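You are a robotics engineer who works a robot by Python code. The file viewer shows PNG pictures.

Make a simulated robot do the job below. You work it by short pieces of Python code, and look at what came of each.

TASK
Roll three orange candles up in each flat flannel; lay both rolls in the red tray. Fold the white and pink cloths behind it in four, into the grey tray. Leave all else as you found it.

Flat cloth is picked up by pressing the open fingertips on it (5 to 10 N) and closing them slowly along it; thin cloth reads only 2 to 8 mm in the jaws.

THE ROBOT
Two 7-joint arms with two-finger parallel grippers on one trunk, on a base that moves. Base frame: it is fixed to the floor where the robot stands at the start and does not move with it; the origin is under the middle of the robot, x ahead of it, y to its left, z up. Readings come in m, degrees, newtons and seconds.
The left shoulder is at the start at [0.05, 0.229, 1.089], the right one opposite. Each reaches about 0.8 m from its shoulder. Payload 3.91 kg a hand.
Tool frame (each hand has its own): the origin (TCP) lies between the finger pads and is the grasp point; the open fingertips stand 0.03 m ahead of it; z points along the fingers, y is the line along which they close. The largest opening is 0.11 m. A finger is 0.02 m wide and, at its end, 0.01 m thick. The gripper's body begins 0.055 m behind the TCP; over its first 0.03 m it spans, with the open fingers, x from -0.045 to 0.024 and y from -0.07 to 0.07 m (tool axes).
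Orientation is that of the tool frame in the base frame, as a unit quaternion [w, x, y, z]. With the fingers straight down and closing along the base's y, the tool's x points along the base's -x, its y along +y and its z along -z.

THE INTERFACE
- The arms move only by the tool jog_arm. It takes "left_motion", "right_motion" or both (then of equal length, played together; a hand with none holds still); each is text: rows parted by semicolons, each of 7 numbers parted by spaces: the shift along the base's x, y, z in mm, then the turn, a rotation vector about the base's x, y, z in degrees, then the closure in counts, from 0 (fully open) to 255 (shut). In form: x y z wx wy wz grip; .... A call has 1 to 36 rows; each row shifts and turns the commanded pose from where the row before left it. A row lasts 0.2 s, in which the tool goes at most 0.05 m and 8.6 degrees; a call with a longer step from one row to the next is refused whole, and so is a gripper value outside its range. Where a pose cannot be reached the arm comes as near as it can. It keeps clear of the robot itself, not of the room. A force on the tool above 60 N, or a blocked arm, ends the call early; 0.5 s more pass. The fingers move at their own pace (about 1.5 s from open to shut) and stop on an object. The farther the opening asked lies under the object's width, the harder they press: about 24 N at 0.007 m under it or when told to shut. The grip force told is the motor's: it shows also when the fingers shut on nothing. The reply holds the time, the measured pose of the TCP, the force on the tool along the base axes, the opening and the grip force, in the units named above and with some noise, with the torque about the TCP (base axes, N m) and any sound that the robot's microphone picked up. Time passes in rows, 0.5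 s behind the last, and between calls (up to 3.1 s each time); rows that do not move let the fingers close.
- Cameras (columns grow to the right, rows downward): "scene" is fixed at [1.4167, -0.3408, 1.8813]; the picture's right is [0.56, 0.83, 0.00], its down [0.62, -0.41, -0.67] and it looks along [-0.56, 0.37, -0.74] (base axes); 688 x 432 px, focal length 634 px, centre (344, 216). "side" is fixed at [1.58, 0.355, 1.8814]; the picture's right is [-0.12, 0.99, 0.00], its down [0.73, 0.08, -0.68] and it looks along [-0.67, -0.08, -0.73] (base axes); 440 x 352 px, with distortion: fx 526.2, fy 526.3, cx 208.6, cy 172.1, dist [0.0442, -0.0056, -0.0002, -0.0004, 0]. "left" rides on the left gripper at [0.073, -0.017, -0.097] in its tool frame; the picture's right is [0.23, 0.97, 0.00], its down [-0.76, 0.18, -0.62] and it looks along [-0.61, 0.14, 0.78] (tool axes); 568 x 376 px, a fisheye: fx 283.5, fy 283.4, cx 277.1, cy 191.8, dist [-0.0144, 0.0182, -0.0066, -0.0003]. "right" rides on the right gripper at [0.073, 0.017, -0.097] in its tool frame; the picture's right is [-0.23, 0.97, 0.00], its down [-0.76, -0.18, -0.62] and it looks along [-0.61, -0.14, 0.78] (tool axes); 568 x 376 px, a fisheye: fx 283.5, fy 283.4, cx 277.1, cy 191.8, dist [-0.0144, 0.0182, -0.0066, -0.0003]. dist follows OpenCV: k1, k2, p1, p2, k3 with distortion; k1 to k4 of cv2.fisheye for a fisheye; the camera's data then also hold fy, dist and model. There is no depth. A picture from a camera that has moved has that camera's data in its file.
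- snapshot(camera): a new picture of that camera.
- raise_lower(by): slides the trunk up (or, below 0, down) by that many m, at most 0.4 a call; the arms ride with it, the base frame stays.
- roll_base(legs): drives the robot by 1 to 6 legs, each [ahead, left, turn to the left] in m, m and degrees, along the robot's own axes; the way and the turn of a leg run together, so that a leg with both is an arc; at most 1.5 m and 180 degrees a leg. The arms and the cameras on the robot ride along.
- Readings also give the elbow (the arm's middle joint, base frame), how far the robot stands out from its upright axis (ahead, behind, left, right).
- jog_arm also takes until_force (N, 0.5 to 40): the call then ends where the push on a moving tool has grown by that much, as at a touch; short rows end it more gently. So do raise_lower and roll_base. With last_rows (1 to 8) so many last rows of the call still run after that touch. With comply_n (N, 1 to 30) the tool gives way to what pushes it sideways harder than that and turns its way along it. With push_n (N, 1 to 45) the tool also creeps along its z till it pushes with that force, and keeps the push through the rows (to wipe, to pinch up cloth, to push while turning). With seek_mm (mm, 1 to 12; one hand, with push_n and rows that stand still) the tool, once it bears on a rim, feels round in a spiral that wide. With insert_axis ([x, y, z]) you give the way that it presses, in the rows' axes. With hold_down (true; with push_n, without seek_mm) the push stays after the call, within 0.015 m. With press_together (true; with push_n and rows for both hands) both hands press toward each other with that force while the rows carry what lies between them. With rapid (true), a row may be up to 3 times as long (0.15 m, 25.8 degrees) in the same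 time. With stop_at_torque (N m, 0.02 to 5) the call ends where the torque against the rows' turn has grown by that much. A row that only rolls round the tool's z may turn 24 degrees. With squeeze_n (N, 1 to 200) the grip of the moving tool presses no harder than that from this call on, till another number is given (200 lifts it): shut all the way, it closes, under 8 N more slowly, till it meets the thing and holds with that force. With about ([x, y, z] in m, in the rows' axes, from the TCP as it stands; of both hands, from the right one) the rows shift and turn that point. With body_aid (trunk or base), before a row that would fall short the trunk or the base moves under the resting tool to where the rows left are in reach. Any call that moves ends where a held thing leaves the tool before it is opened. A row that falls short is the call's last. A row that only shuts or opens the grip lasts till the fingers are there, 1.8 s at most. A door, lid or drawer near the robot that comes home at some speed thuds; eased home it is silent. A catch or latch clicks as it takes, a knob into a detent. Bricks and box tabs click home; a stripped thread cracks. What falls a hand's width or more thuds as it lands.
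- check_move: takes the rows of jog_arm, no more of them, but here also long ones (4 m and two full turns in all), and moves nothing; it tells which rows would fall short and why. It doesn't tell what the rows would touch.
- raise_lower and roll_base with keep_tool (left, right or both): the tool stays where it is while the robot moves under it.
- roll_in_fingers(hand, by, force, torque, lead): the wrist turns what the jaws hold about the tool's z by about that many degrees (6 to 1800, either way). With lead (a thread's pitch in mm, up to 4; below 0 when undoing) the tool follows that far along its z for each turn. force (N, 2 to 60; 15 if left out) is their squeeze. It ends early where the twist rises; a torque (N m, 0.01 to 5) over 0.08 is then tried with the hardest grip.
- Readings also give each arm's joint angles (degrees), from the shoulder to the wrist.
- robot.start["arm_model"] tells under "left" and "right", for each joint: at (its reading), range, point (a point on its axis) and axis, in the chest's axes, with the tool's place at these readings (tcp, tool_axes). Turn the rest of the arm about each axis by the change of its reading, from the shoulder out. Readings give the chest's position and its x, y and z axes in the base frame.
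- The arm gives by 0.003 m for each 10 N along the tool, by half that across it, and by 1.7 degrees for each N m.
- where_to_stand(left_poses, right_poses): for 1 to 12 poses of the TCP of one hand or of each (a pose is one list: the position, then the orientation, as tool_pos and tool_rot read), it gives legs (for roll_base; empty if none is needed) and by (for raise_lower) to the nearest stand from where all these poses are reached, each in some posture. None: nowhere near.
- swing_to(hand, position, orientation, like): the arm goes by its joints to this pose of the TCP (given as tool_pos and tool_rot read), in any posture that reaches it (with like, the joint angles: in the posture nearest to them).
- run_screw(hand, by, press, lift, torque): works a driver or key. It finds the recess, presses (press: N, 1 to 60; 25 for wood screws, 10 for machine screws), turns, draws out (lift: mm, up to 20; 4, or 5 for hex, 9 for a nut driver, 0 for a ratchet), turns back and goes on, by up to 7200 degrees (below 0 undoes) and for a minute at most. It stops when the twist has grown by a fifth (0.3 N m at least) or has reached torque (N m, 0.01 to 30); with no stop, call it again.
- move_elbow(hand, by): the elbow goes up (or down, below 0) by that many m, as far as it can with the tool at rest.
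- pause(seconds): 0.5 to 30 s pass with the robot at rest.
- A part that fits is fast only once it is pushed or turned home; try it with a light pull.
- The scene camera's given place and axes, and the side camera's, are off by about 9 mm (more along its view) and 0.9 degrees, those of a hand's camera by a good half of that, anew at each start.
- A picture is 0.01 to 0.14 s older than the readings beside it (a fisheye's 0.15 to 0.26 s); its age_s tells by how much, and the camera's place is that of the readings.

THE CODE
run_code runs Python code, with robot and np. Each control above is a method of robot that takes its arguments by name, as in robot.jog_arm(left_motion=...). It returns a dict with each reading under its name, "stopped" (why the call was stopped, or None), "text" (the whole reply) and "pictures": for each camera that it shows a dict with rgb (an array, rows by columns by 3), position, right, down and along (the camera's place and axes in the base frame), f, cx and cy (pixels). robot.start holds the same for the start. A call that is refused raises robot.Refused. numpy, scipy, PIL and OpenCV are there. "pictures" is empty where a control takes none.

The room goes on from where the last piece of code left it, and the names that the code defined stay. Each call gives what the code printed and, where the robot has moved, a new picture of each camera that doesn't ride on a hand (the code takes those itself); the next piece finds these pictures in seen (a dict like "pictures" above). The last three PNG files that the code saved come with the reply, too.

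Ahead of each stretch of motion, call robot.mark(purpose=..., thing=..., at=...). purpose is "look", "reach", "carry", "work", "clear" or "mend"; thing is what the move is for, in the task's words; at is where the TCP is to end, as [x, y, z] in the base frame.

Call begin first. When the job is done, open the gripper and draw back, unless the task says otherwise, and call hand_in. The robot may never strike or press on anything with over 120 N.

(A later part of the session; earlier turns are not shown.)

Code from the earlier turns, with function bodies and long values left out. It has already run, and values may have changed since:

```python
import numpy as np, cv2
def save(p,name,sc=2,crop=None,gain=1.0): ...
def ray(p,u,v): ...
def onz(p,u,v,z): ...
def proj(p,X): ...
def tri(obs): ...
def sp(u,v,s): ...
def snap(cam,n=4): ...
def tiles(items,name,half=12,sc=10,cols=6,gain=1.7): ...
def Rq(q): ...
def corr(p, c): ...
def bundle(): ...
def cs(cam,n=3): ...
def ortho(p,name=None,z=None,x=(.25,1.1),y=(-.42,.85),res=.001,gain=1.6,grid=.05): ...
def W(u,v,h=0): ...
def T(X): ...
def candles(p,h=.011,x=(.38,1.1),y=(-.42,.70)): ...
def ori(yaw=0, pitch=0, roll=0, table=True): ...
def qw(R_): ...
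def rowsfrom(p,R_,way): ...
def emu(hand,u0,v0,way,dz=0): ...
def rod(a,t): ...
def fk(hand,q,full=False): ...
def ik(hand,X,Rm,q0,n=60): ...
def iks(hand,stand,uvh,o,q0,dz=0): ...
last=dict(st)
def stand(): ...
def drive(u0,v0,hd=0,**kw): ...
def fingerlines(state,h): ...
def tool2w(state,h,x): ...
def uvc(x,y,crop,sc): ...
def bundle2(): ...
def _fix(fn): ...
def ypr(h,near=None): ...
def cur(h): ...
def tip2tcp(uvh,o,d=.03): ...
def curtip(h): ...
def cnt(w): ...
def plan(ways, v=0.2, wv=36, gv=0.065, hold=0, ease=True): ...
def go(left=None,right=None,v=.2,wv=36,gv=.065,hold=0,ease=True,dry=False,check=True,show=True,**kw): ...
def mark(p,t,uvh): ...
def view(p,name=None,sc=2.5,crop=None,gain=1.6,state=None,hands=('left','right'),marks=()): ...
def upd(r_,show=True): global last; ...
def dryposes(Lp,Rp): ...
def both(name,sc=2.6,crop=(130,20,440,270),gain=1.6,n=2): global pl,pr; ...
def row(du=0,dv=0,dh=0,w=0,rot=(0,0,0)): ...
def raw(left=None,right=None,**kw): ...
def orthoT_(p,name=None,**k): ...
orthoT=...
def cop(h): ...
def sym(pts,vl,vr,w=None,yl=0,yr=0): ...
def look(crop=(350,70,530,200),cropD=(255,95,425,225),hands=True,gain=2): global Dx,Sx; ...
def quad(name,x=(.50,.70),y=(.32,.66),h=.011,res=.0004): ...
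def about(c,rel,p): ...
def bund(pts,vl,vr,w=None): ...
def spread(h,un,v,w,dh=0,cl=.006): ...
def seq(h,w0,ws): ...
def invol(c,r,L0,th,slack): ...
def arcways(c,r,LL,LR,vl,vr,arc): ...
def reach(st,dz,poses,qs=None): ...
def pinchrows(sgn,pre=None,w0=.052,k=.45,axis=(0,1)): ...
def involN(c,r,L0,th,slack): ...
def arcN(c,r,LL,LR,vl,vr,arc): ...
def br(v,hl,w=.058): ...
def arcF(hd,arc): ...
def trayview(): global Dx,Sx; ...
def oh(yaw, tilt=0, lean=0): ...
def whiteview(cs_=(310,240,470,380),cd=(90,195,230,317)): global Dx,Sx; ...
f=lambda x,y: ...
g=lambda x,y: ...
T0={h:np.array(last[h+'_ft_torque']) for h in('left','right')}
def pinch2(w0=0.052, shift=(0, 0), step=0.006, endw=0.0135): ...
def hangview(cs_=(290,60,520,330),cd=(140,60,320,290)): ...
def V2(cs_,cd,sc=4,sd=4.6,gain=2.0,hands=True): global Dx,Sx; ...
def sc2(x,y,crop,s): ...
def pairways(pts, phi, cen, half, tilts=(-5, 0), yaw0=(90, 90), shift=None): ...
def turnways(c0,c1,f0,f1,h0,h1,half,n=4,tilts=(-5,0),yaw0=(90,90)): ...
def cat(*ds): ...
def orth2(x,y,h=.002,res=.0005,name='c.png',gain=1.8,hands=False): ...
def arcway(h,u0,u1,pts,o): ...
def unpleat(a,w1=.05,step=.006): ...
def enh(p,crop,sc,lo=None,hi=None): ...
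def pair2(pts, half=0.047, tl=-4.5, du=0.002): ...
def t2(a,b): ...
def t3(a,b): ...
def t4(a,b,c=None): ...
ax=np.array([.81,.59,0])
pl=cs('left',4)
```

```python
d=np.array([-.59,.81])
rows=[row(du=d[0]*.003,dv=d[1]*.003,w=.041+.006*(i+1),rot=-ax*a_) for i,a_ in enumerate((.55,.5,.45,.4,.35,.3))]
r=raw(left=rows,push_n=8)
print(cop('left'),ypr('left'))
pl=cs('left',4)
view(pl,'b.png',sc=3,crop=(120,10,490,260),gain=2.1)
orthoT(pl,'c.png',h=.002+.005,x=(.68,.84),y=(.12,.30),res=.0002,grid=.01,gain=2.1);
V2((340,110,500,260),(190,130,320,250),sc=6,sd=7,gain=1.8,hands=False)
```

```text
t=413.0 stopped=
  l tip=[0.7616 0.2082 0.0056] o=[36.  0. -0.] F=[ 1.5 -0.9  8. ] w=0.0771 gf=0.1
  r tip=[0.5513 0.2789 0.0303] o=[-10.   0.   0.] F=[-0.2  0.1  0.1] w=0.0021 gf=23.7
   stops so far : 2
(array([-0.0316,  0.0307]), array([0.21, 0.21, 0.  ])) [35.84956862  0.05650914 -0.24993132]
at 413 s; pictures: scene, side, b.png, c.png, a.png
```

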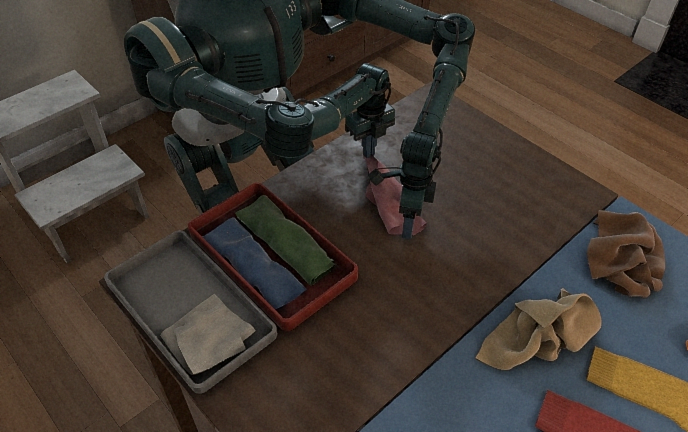

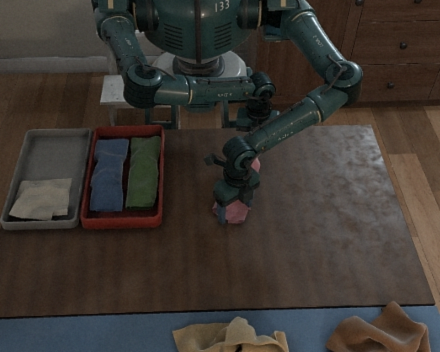

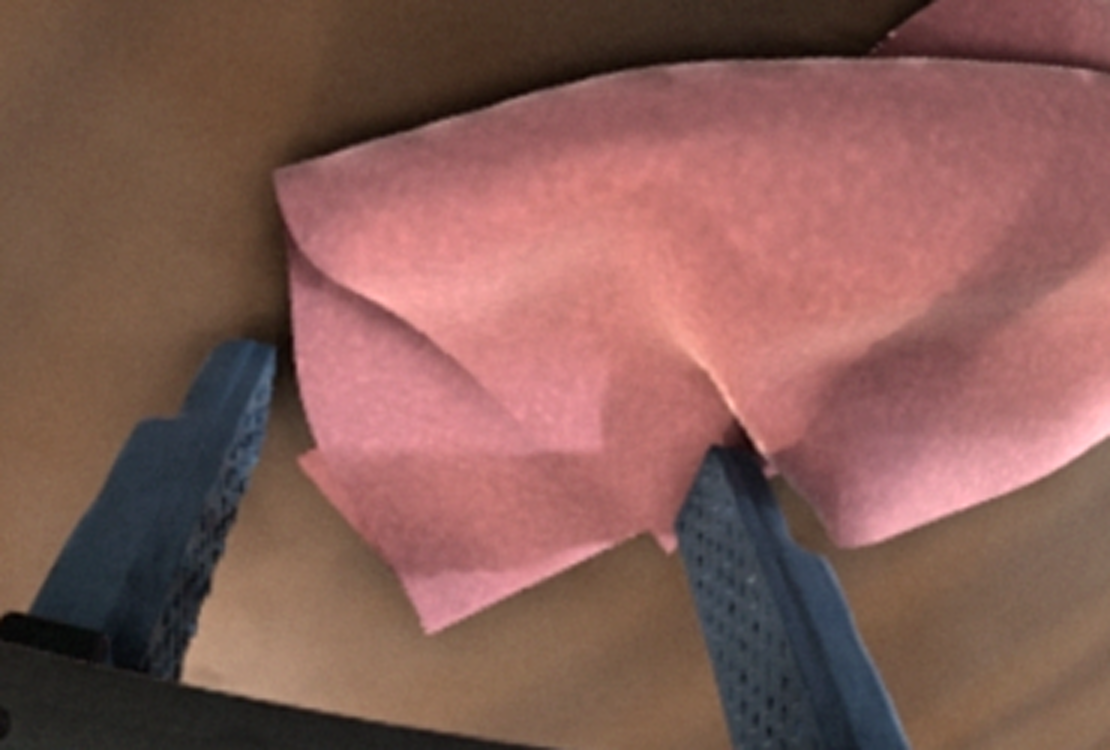

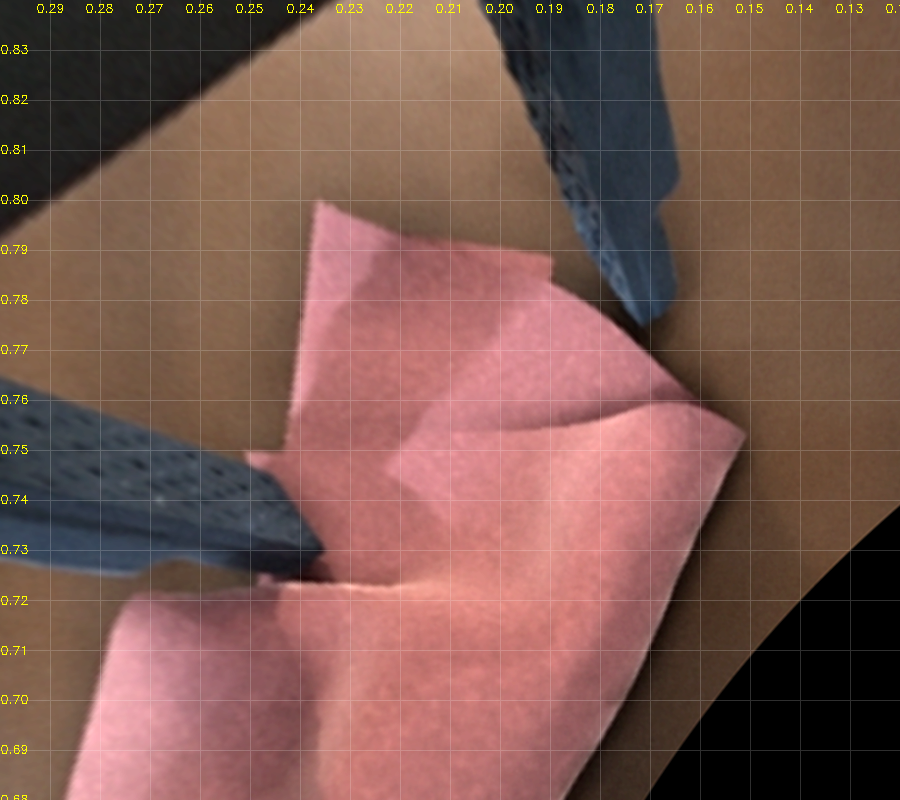

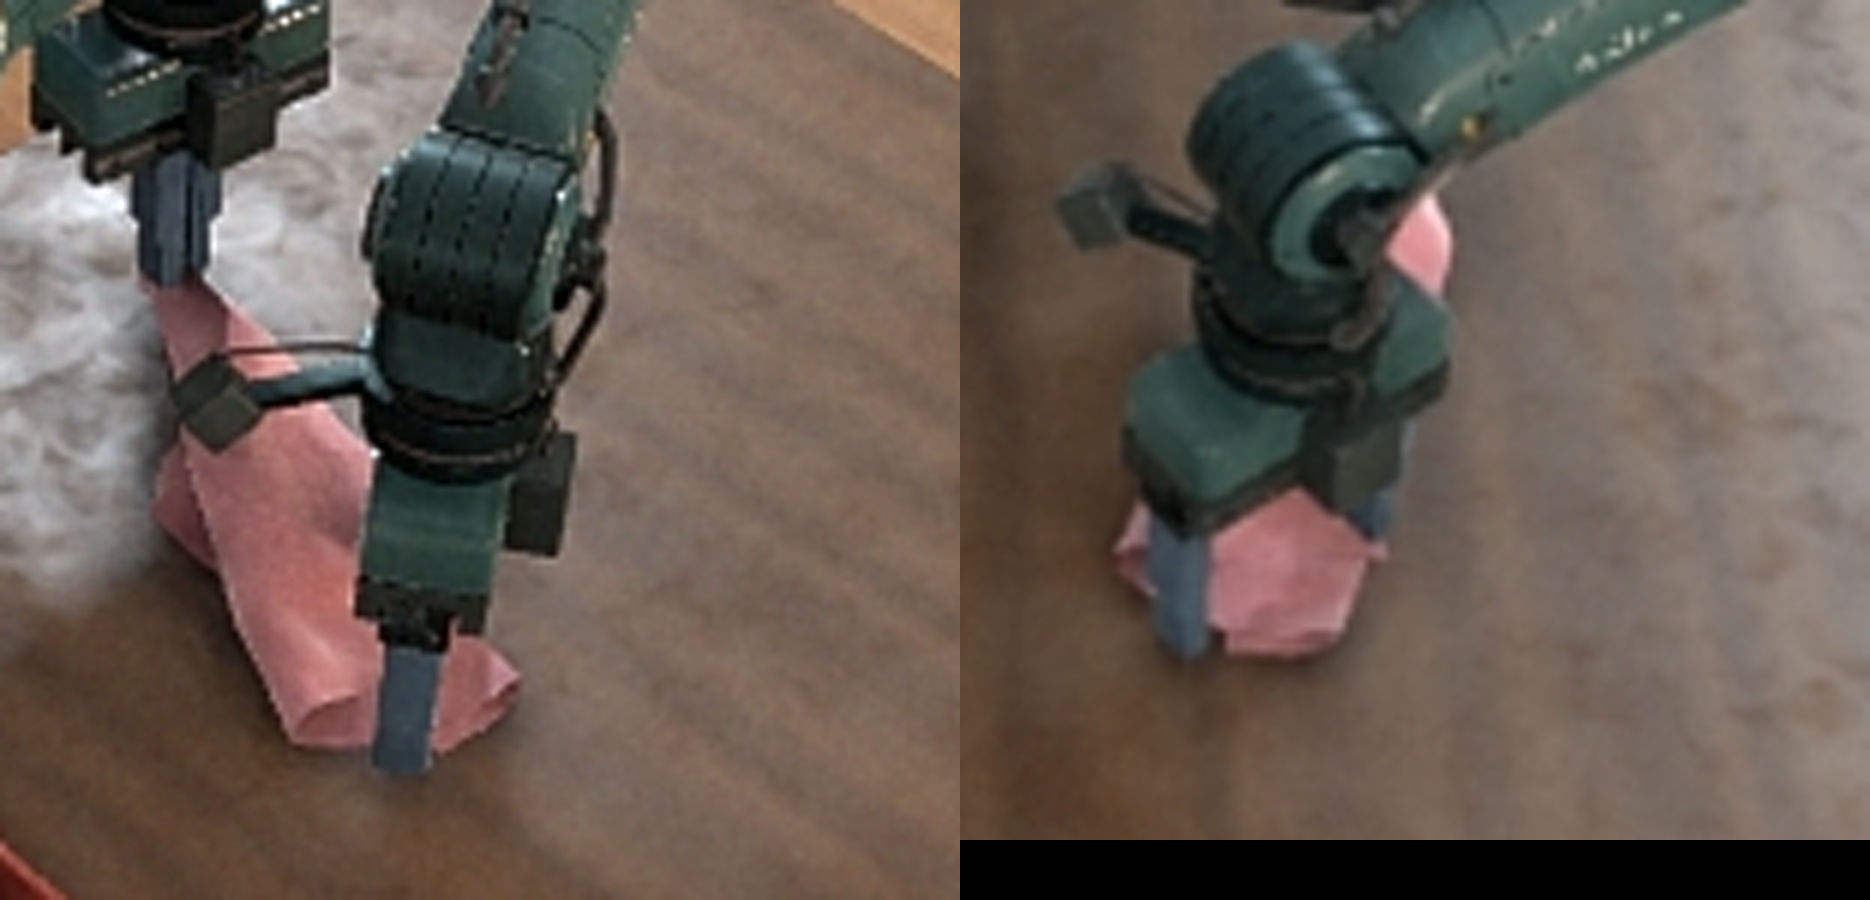

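```python
mark('mend','pink cloth',(0.753,0.223,0.006))
r=go(left=[((.7616,.208,.016),oh(36,0,.5),.077),((.757,.216,.024),oh(35,0,1),.058),((.7535,.2225,.018),oh(34,0,1.3),.047),((.7535,.2225,.009),oh(34,0,1.3),.047)],v=.05,gv=.05)
pl0=cs('left',1)
r=raw(left=[row(dh=-.001,w=.047)]+[row(w=.047)]*4,push_n=9)
print(cop('left'),ypr('left'))
pl=cs('left',4)
view(pl,'b.png',sc=3,crop=(120,10,490,260),gain=2.1)
orthoT(pl,'c.png',h=.002+.005,x=(.68,.84),y=(.12,.30),res=.0002,grid=.01,gain=2.1);
```

```text
t=414.7 stopped=
  l tip=[0.7517 0.2236 0.0055] o=[34.  1.  1.] F=[-0.5  0.9  2.2] w=0.0465 gf=0.0
  r tip=[0.5516 0.2789 0.0302] o=[-10.   0.   0.] F=[-0.2  0.2  0.3] w=0.0021 gf=23.4
   stops so far : 2
t=415.8 stopped=
  l tip=[0.7521 0.2233 0.0052] o=[34.  0.  1.] F=[-2.   1.6  8.5] w=0.0463 gf=0.1
  r tip=[0.5511 0.2789 0.0302] o=[-10.   0.   0.] F=[-0.2  0.3  0.4] w=0.0021 gf=24.3
   left_mean force : [-1.99, 1.76, 8.9]
   right_mean force : [-0.19, 0.17, 0.35]
   stops so far : 2
(array([ 0.0163, -0.0104]), array([-0.03, -0.09, -0.01])) [34.25611113  0.40417445  0.72994063]
at 416 s; pictures: scene, side, b.png, c.png
```

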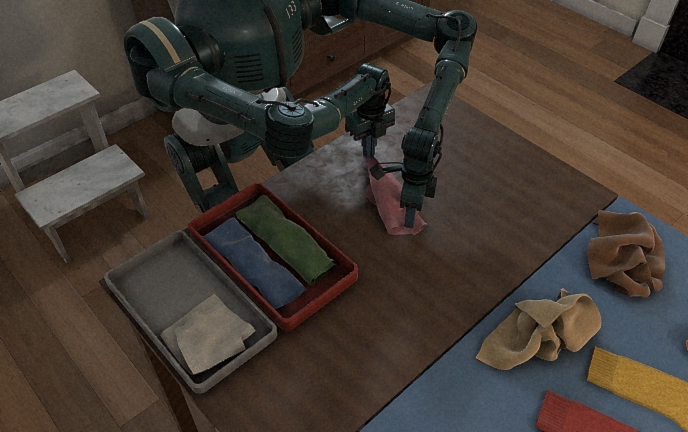

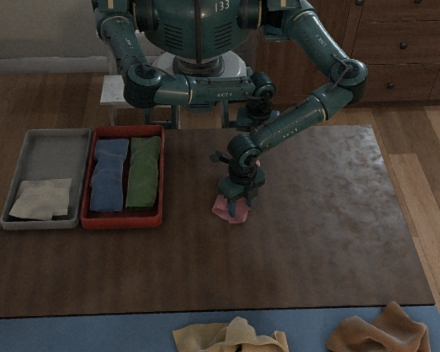

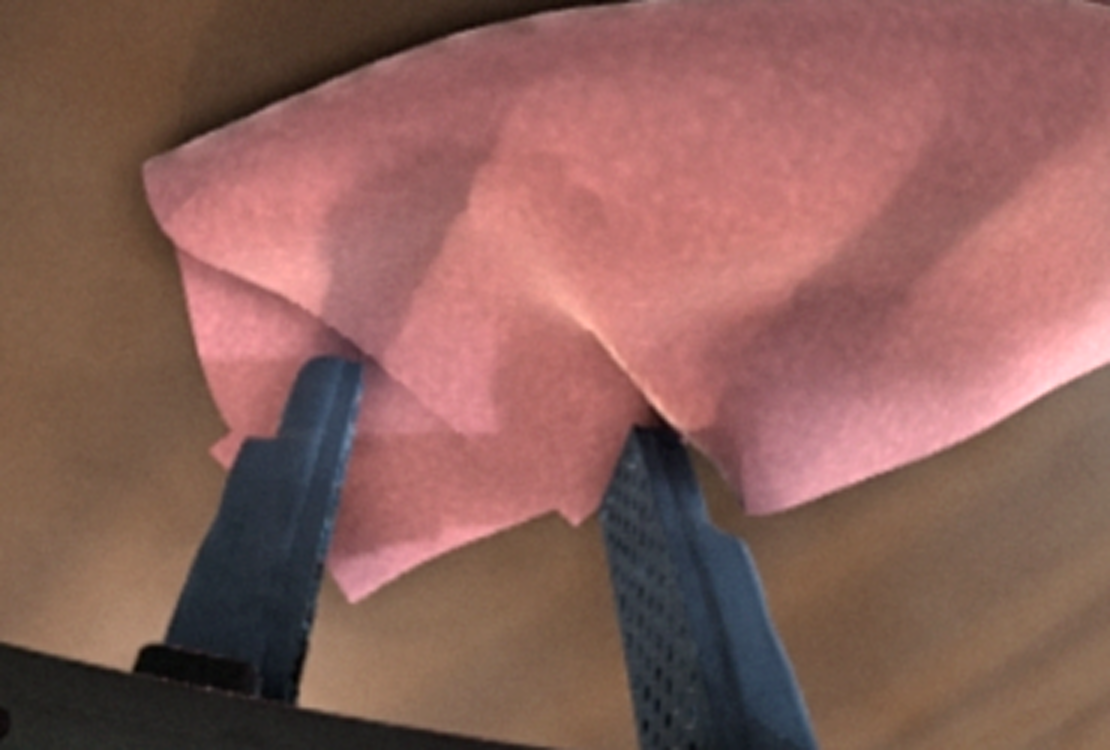

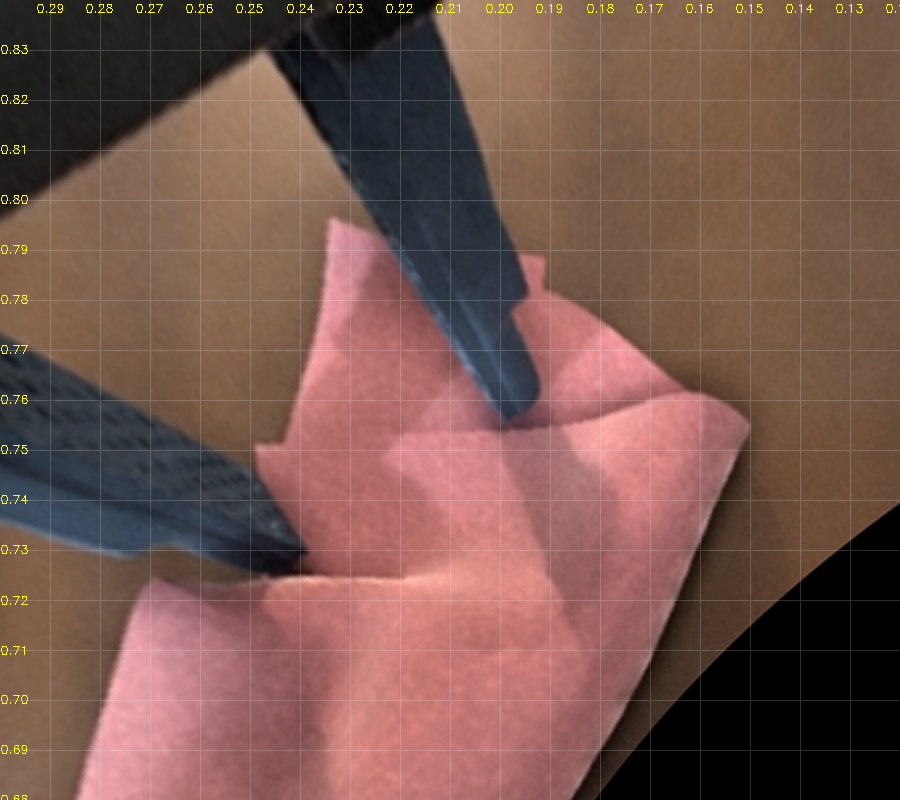

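```python
d=np.array([-.563,.826]);ax=np.array([.826,.563,0])
rows=[row(du=d[0]*.003,dv=d[1]*.003,w=.047+.006*(i+1),rot=-ax*a_) for i,a_ in enumerate((.3,.2,.1))]
r=raw(left=rows,push_n=9)
print(cop('left'),ypr('left'))
pl=cs('left',4)
view(pl,'b.png',sc=3,crop=(120,10,490,260),gain=2.1)
orthoT(pl,'c.png',h=.002+.005,x=(.68,.84),y=(.12,.30),res=.0002,grid=.01,gain=2.1);
```

```text
t=416.8 stopped=
  l tip=[0.7483 0.2281 0.0051] o=[34. -0.  0.] F=[ 1.6 -1.4  9.6] w=0.0638 gf=0.1
  r tip=[0.5515 0.2786 0.0303] o=[-10.   0.   0.] F=[-0.1  0.2  0.4] w=0.0021 gf=24.1
   stops so far : 2
(array([-0.0123,  0.0157]), array([0.1 , 0.08, 0.  ])) [34.36020275 -0.05973957  0.2491211 ]
at 417 s; pictures: scene, side, b.png, c.png
```

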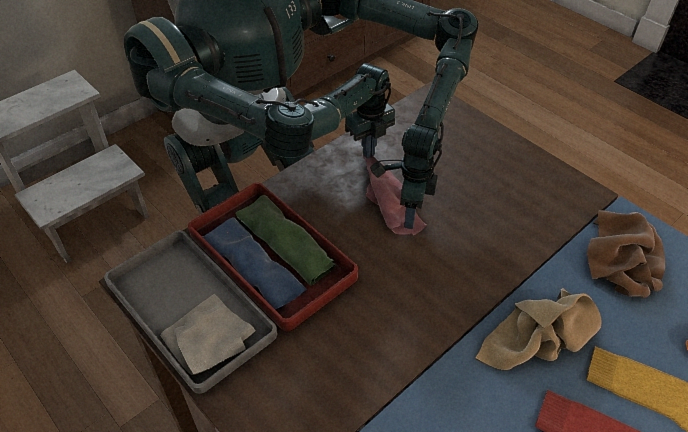

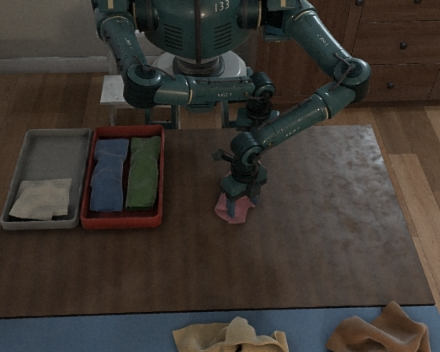

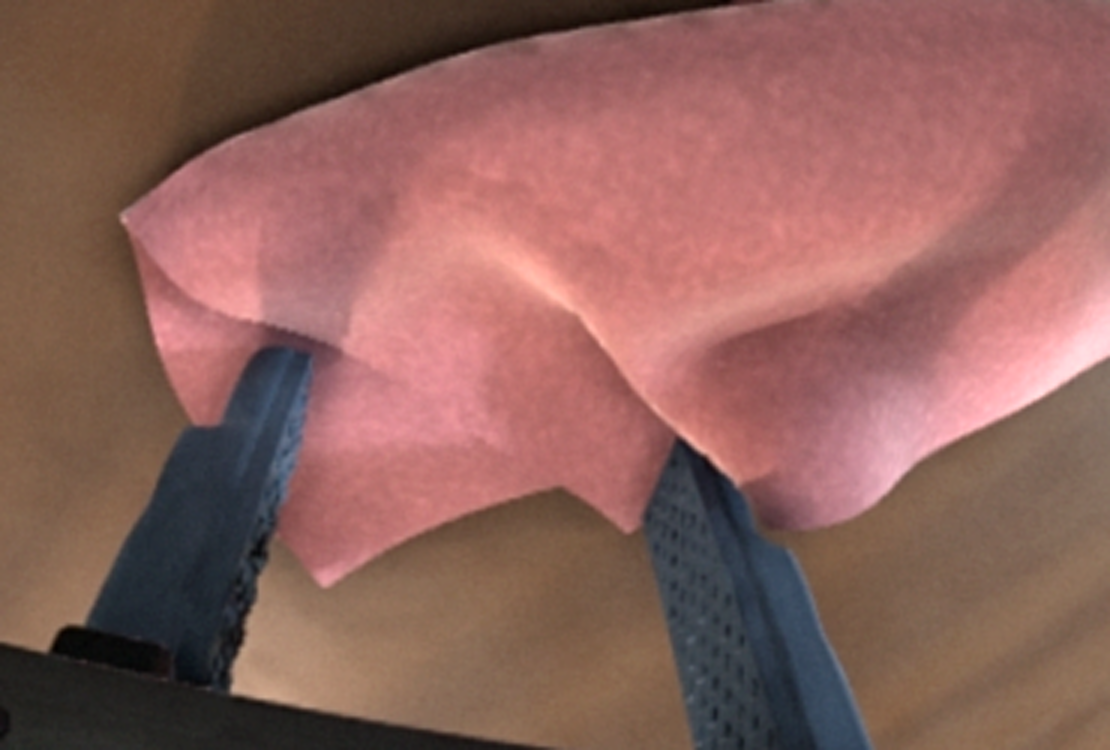

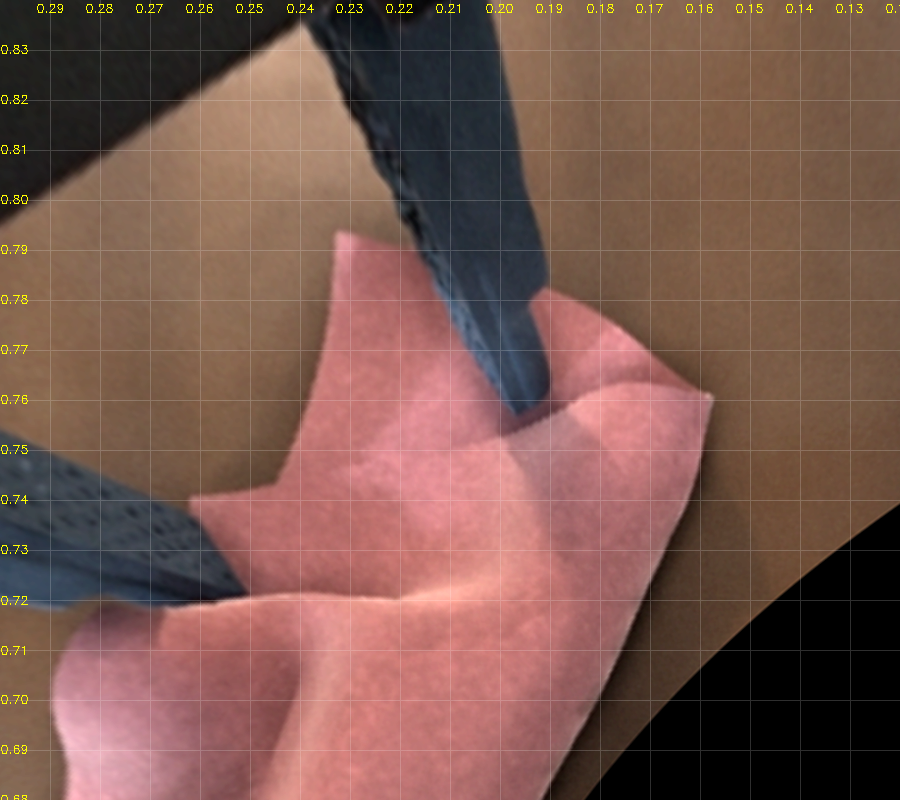

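```python
rows=[row(du=d[0]*.003,dv=d[1]*.003,w=.065+.006*(i+1),rot=ax*a_) for i,a_ in enumerate((.15,.05,0))]
r=raw(left=rows,push_n=9)
print(cop('left'),ypr('left'))
pl=cs('left',4)
view(pl,'b.png',sc=3,crop=(120,10,490,260),gain=2.1)
orthoT(pl,'c.png',h=.002+.005,x=(.68,.84),y=(.13,.31),res=.0002,grid=.01,gain=2.1);
V2((340,110,500,260),(190,130,320,250),sc=6,sd=7,gain=1.8,hands=False)
```

```text
t=417.9 stopped=
  l tip=[0.7431 0.2363 0.0047] o=[34. -0.  0.] F=[ 0.9 -1.1  7.5] w=0.0832 gf=0.0
  r tip=[0.5515 0.2788 0.0302] o=[-10.   0.   0.] F=[-0.2  0.1  0.3] w=0.0021 gf=24.3
   stops so far : 2
(array([ 0.0142, -0.007 ]), array([-0.09, -0.13, -0.01])) [34.10515946 -0.06028132  0.24893565]
at 418 s; pictures: scene, side, b.png, c.png, a.png
```

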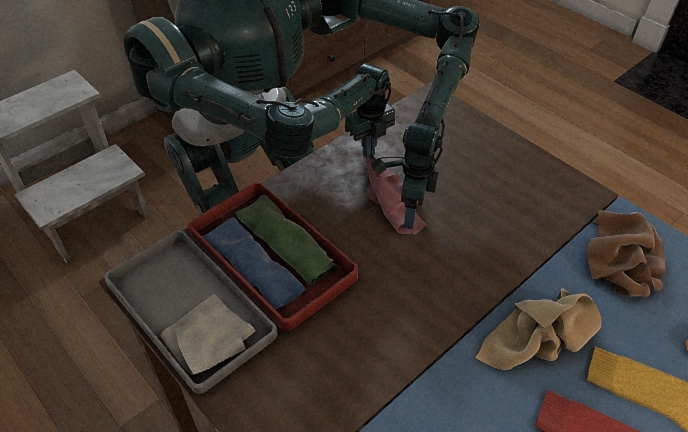

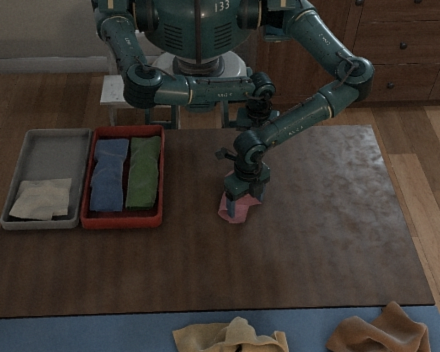

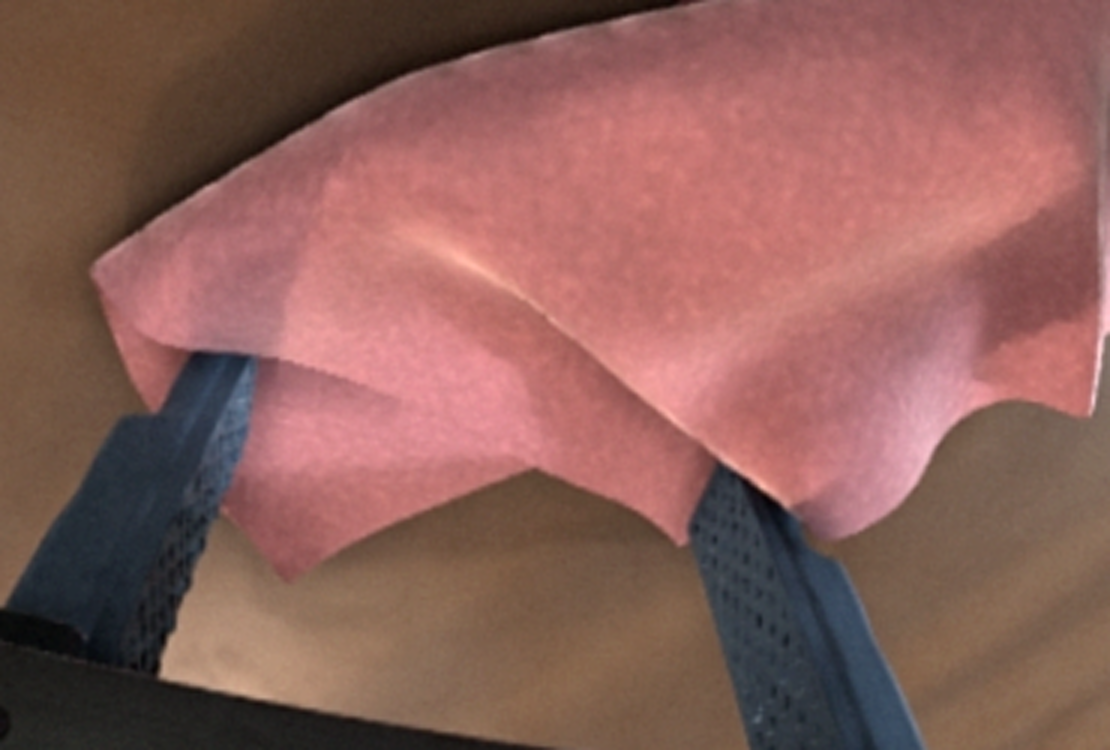

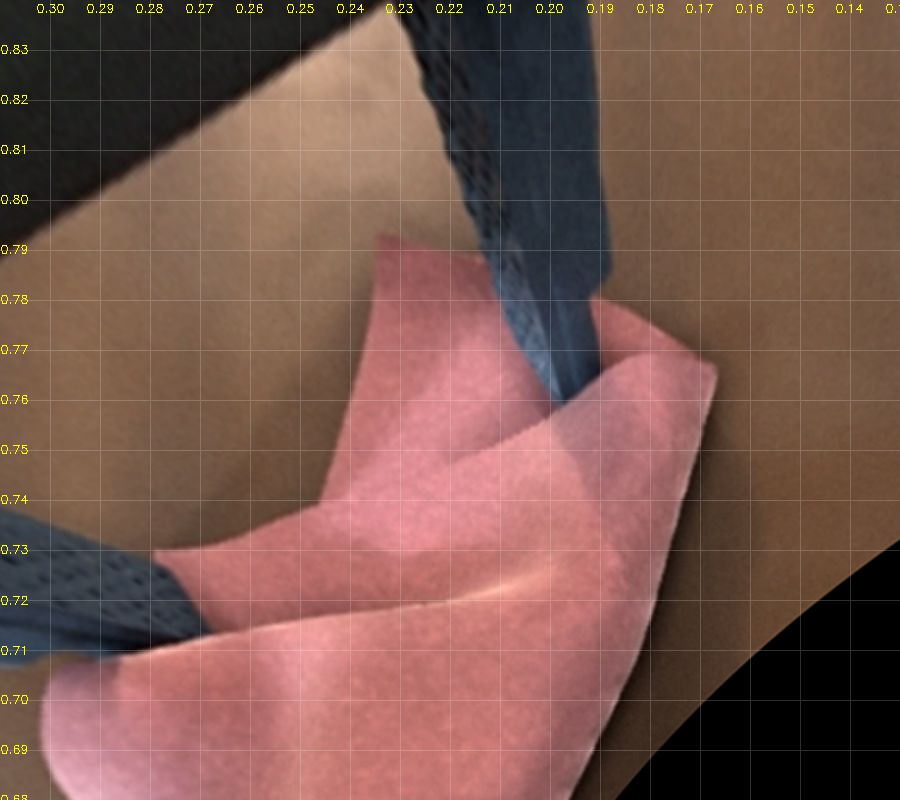

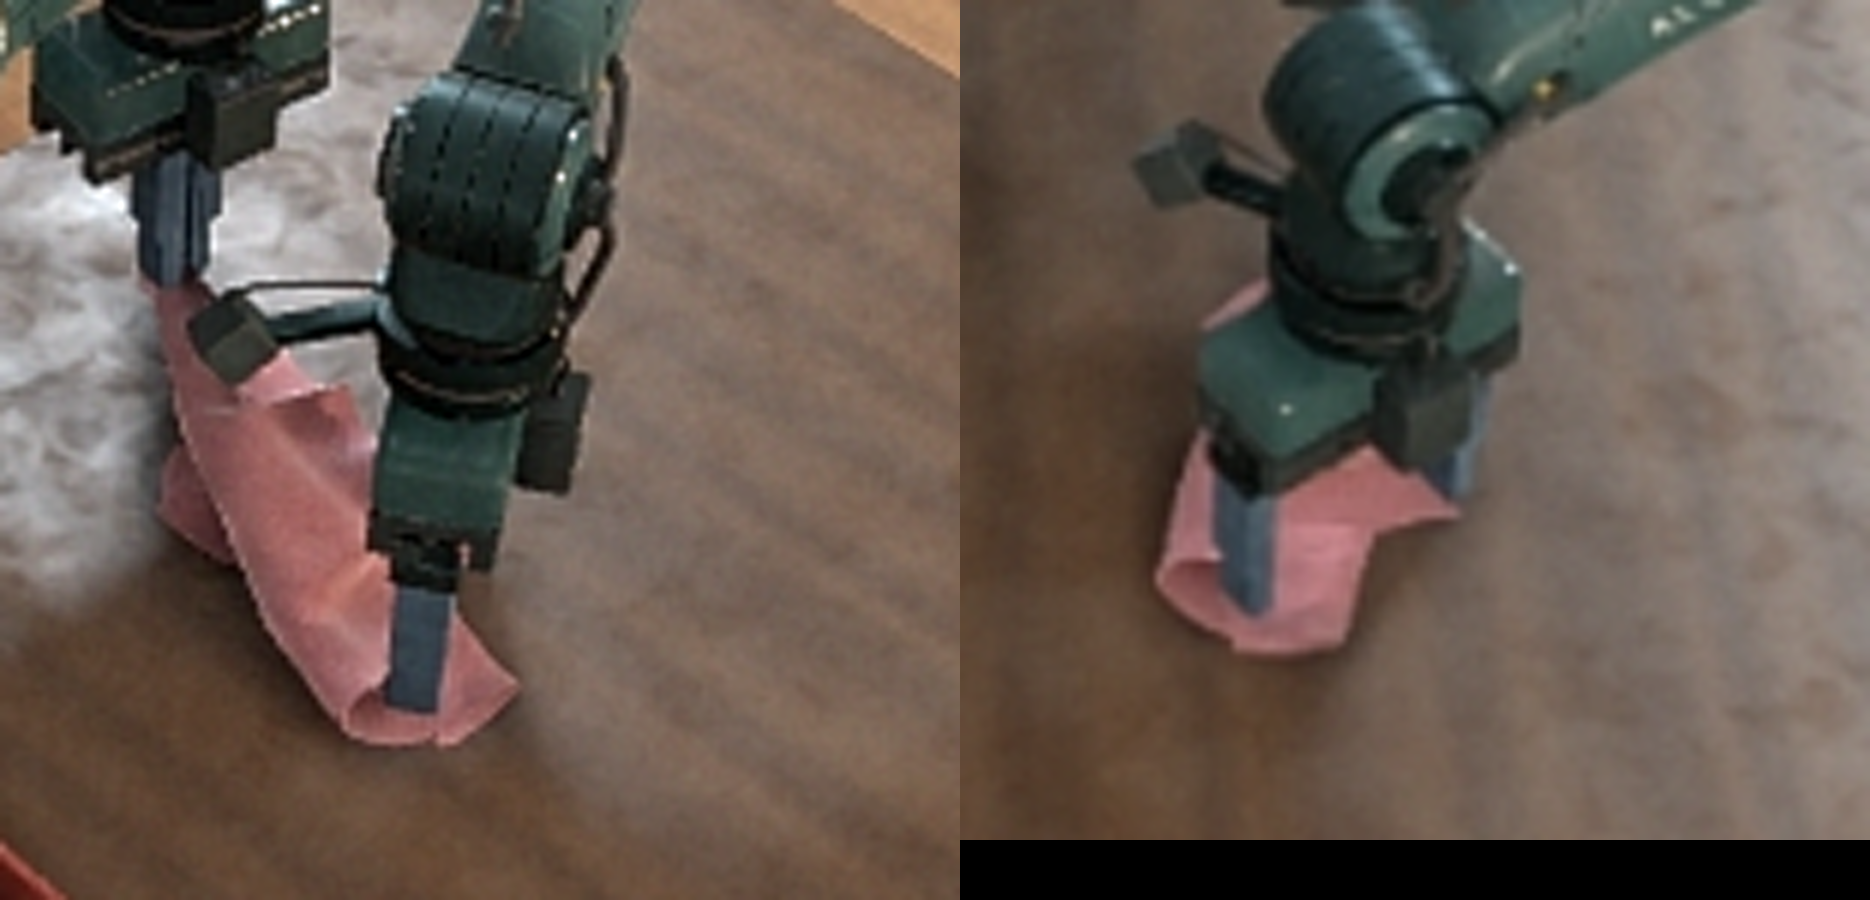

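```python
mark('work','pink cloth',(0.787,0.277,0.008))
rows=[row(dh=.0012,du=d[0]*.0008,dv=d[1]*.0008,w=.083,rot=-ax*1.5)]*3
rows+=[row(du=a_*.044,dv=a_*.04,w=.083) for a_ in(.08,.16,.2,.2,.18,.12,.06)]
r=raw(left=rows,push_n=6)
print(cop('left'),ypr('left'))
pl=cs('left',4)
view(pl,'b.png',sc=3,crop=(120,0,500,260),gain=2.1)
orthoT(pl,'c.png',h=.002+.005,x=(.69,.85),y=(.17,.35),res=.0002,grid=.01,gain=2.1);
V2((340,110,500,260),(190,130,320,250),sc=6,sd=7,gain=1.8,hands=False)
```

```text
t=420.3 stopped=
  l tip=[0.7853 0.2772 0.0078] o=[34. -2. -3.] F=[-0.8 -1.   5.9] w=0.0830 gf=0.1
  r tip=[0.5514 0.2788 0.0303] o=[-10.   0.   0.] F=[-0.1  0.2  0.3] w=0.0021 gf=23.9
   stops so far : 2
(array([-0.0256,  0.0431]), array([0.23, 0.18, 0.05])) [34.19272725 -1.83894622 -2.86958479]
at 420 s; pictures: scene, side, b.png, c.png, a.png
```

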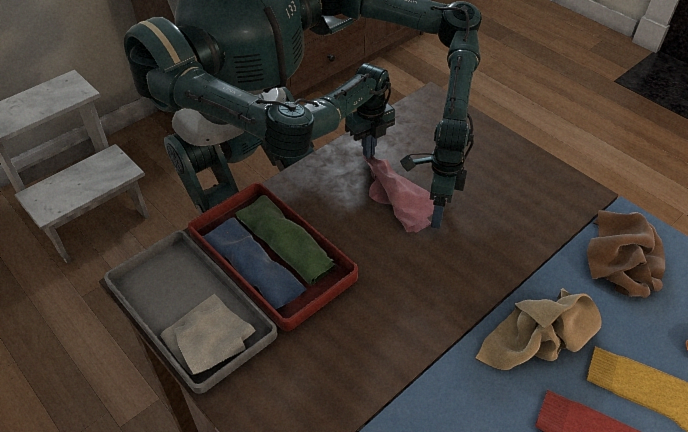

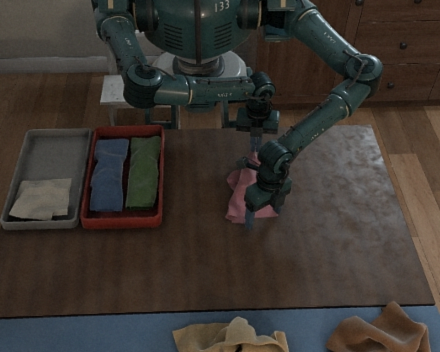

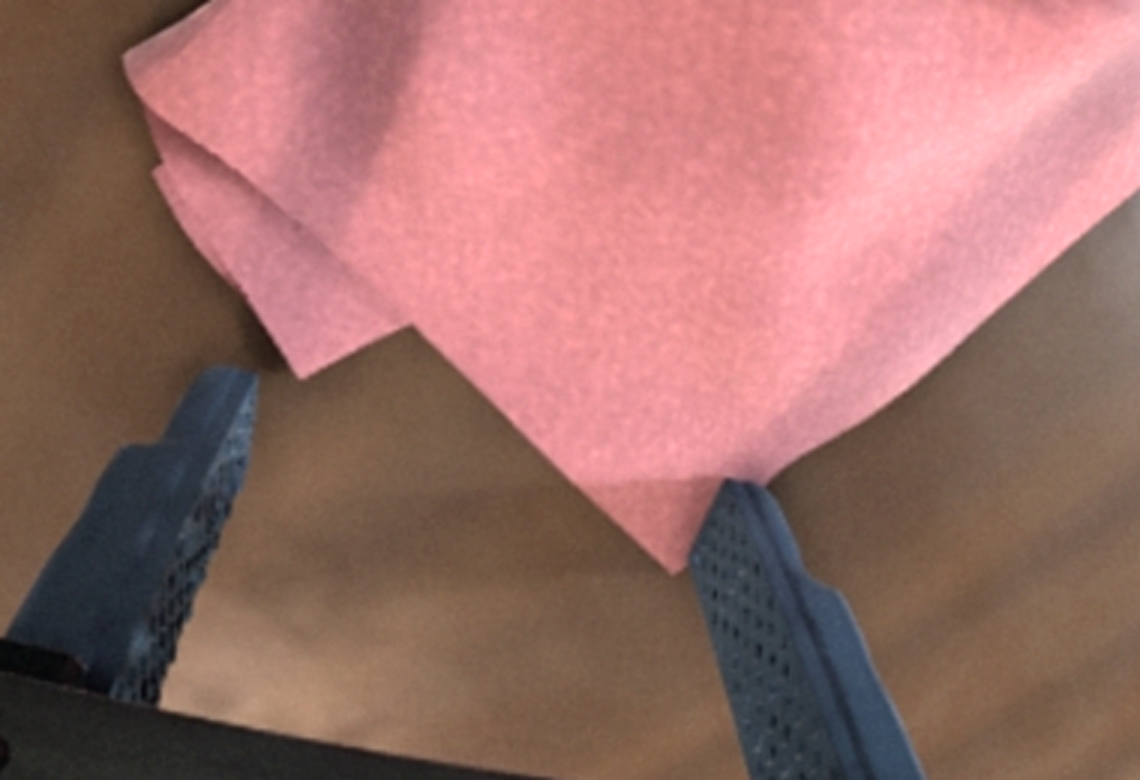

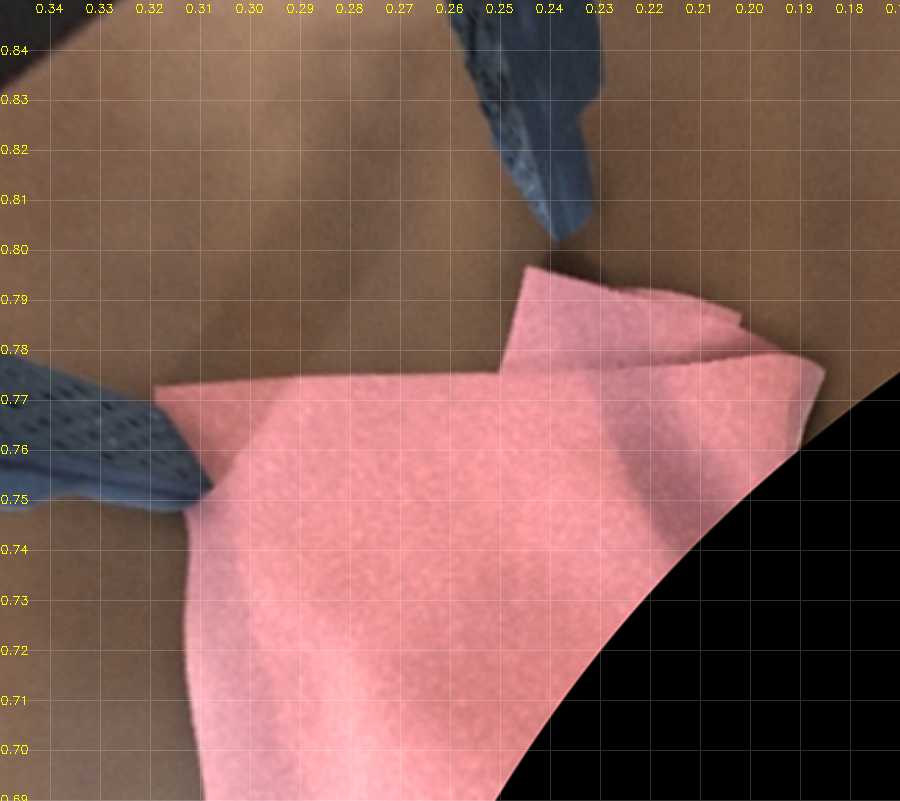

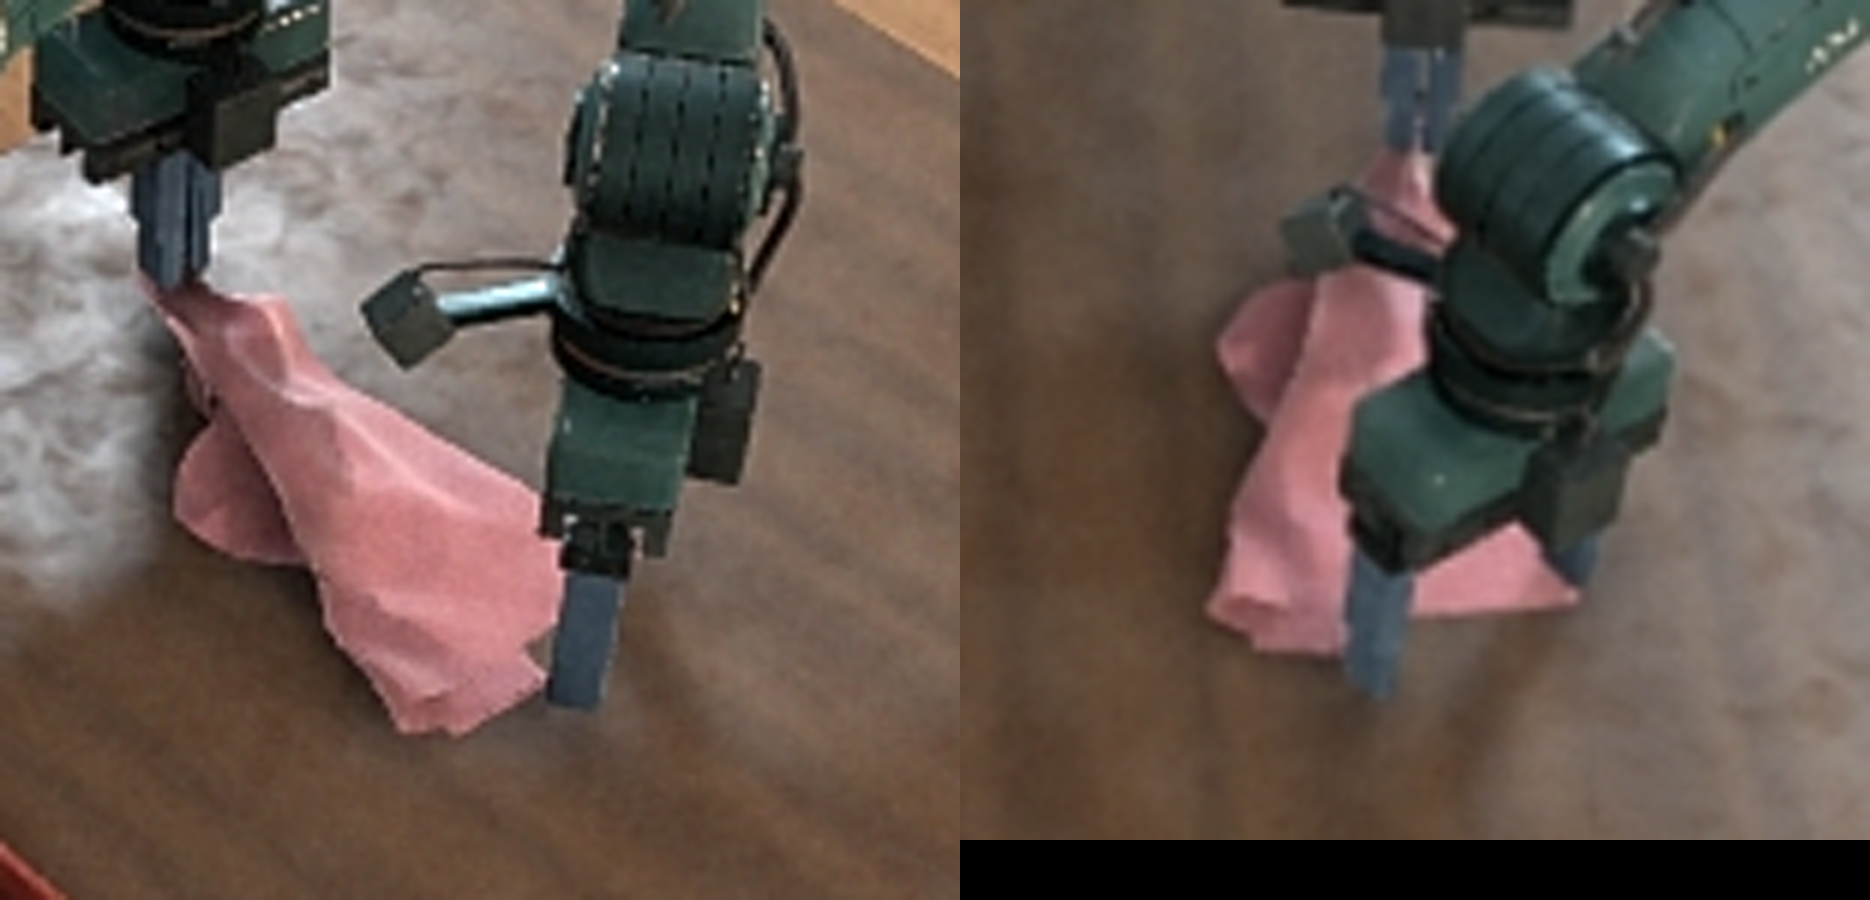

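```python
mark('reach','pink cloth',(0.7635,0.285,0.005))
r=go(left=[((.785,.2775,.017),oh(33,0,-3),.083),((.775,.281,.026),oh(18,0,-1),.064),((.7645,.2845,.022),oh(4,0,0),.047),((.7635,.285,.0095),oh(3,0,0),.046)],v=.05,wv=30,gv=.05)
T0['left']=np.array(last['left_ft_torque'])
pl=cs('left',3)
orthoT(pl,'c.png',h=.002+.005,x=(.69,.85),y=(.17,.35),res=.0002,grid=.01,gain=2.1);
view(pl,'b.png',sc=3,crop=(120,0,500,260),gain=2.1)
```

```text
t=422.6 stopped=
  l tip=[0.7642 0.2865 0.0062] o=[ 3. -0. -1.] F=[0.  0.5 0. ] w=0.0468 gf=0.2
  r tip=[0.5516 0.2789 0.0301] o=[-10.   0.   0.] F=[-0.2  0.4  0.3] w=0.0021 gf=24.0
   stops so far : 2
at 423 s; pictures: scene, side, c.png, b.png
```

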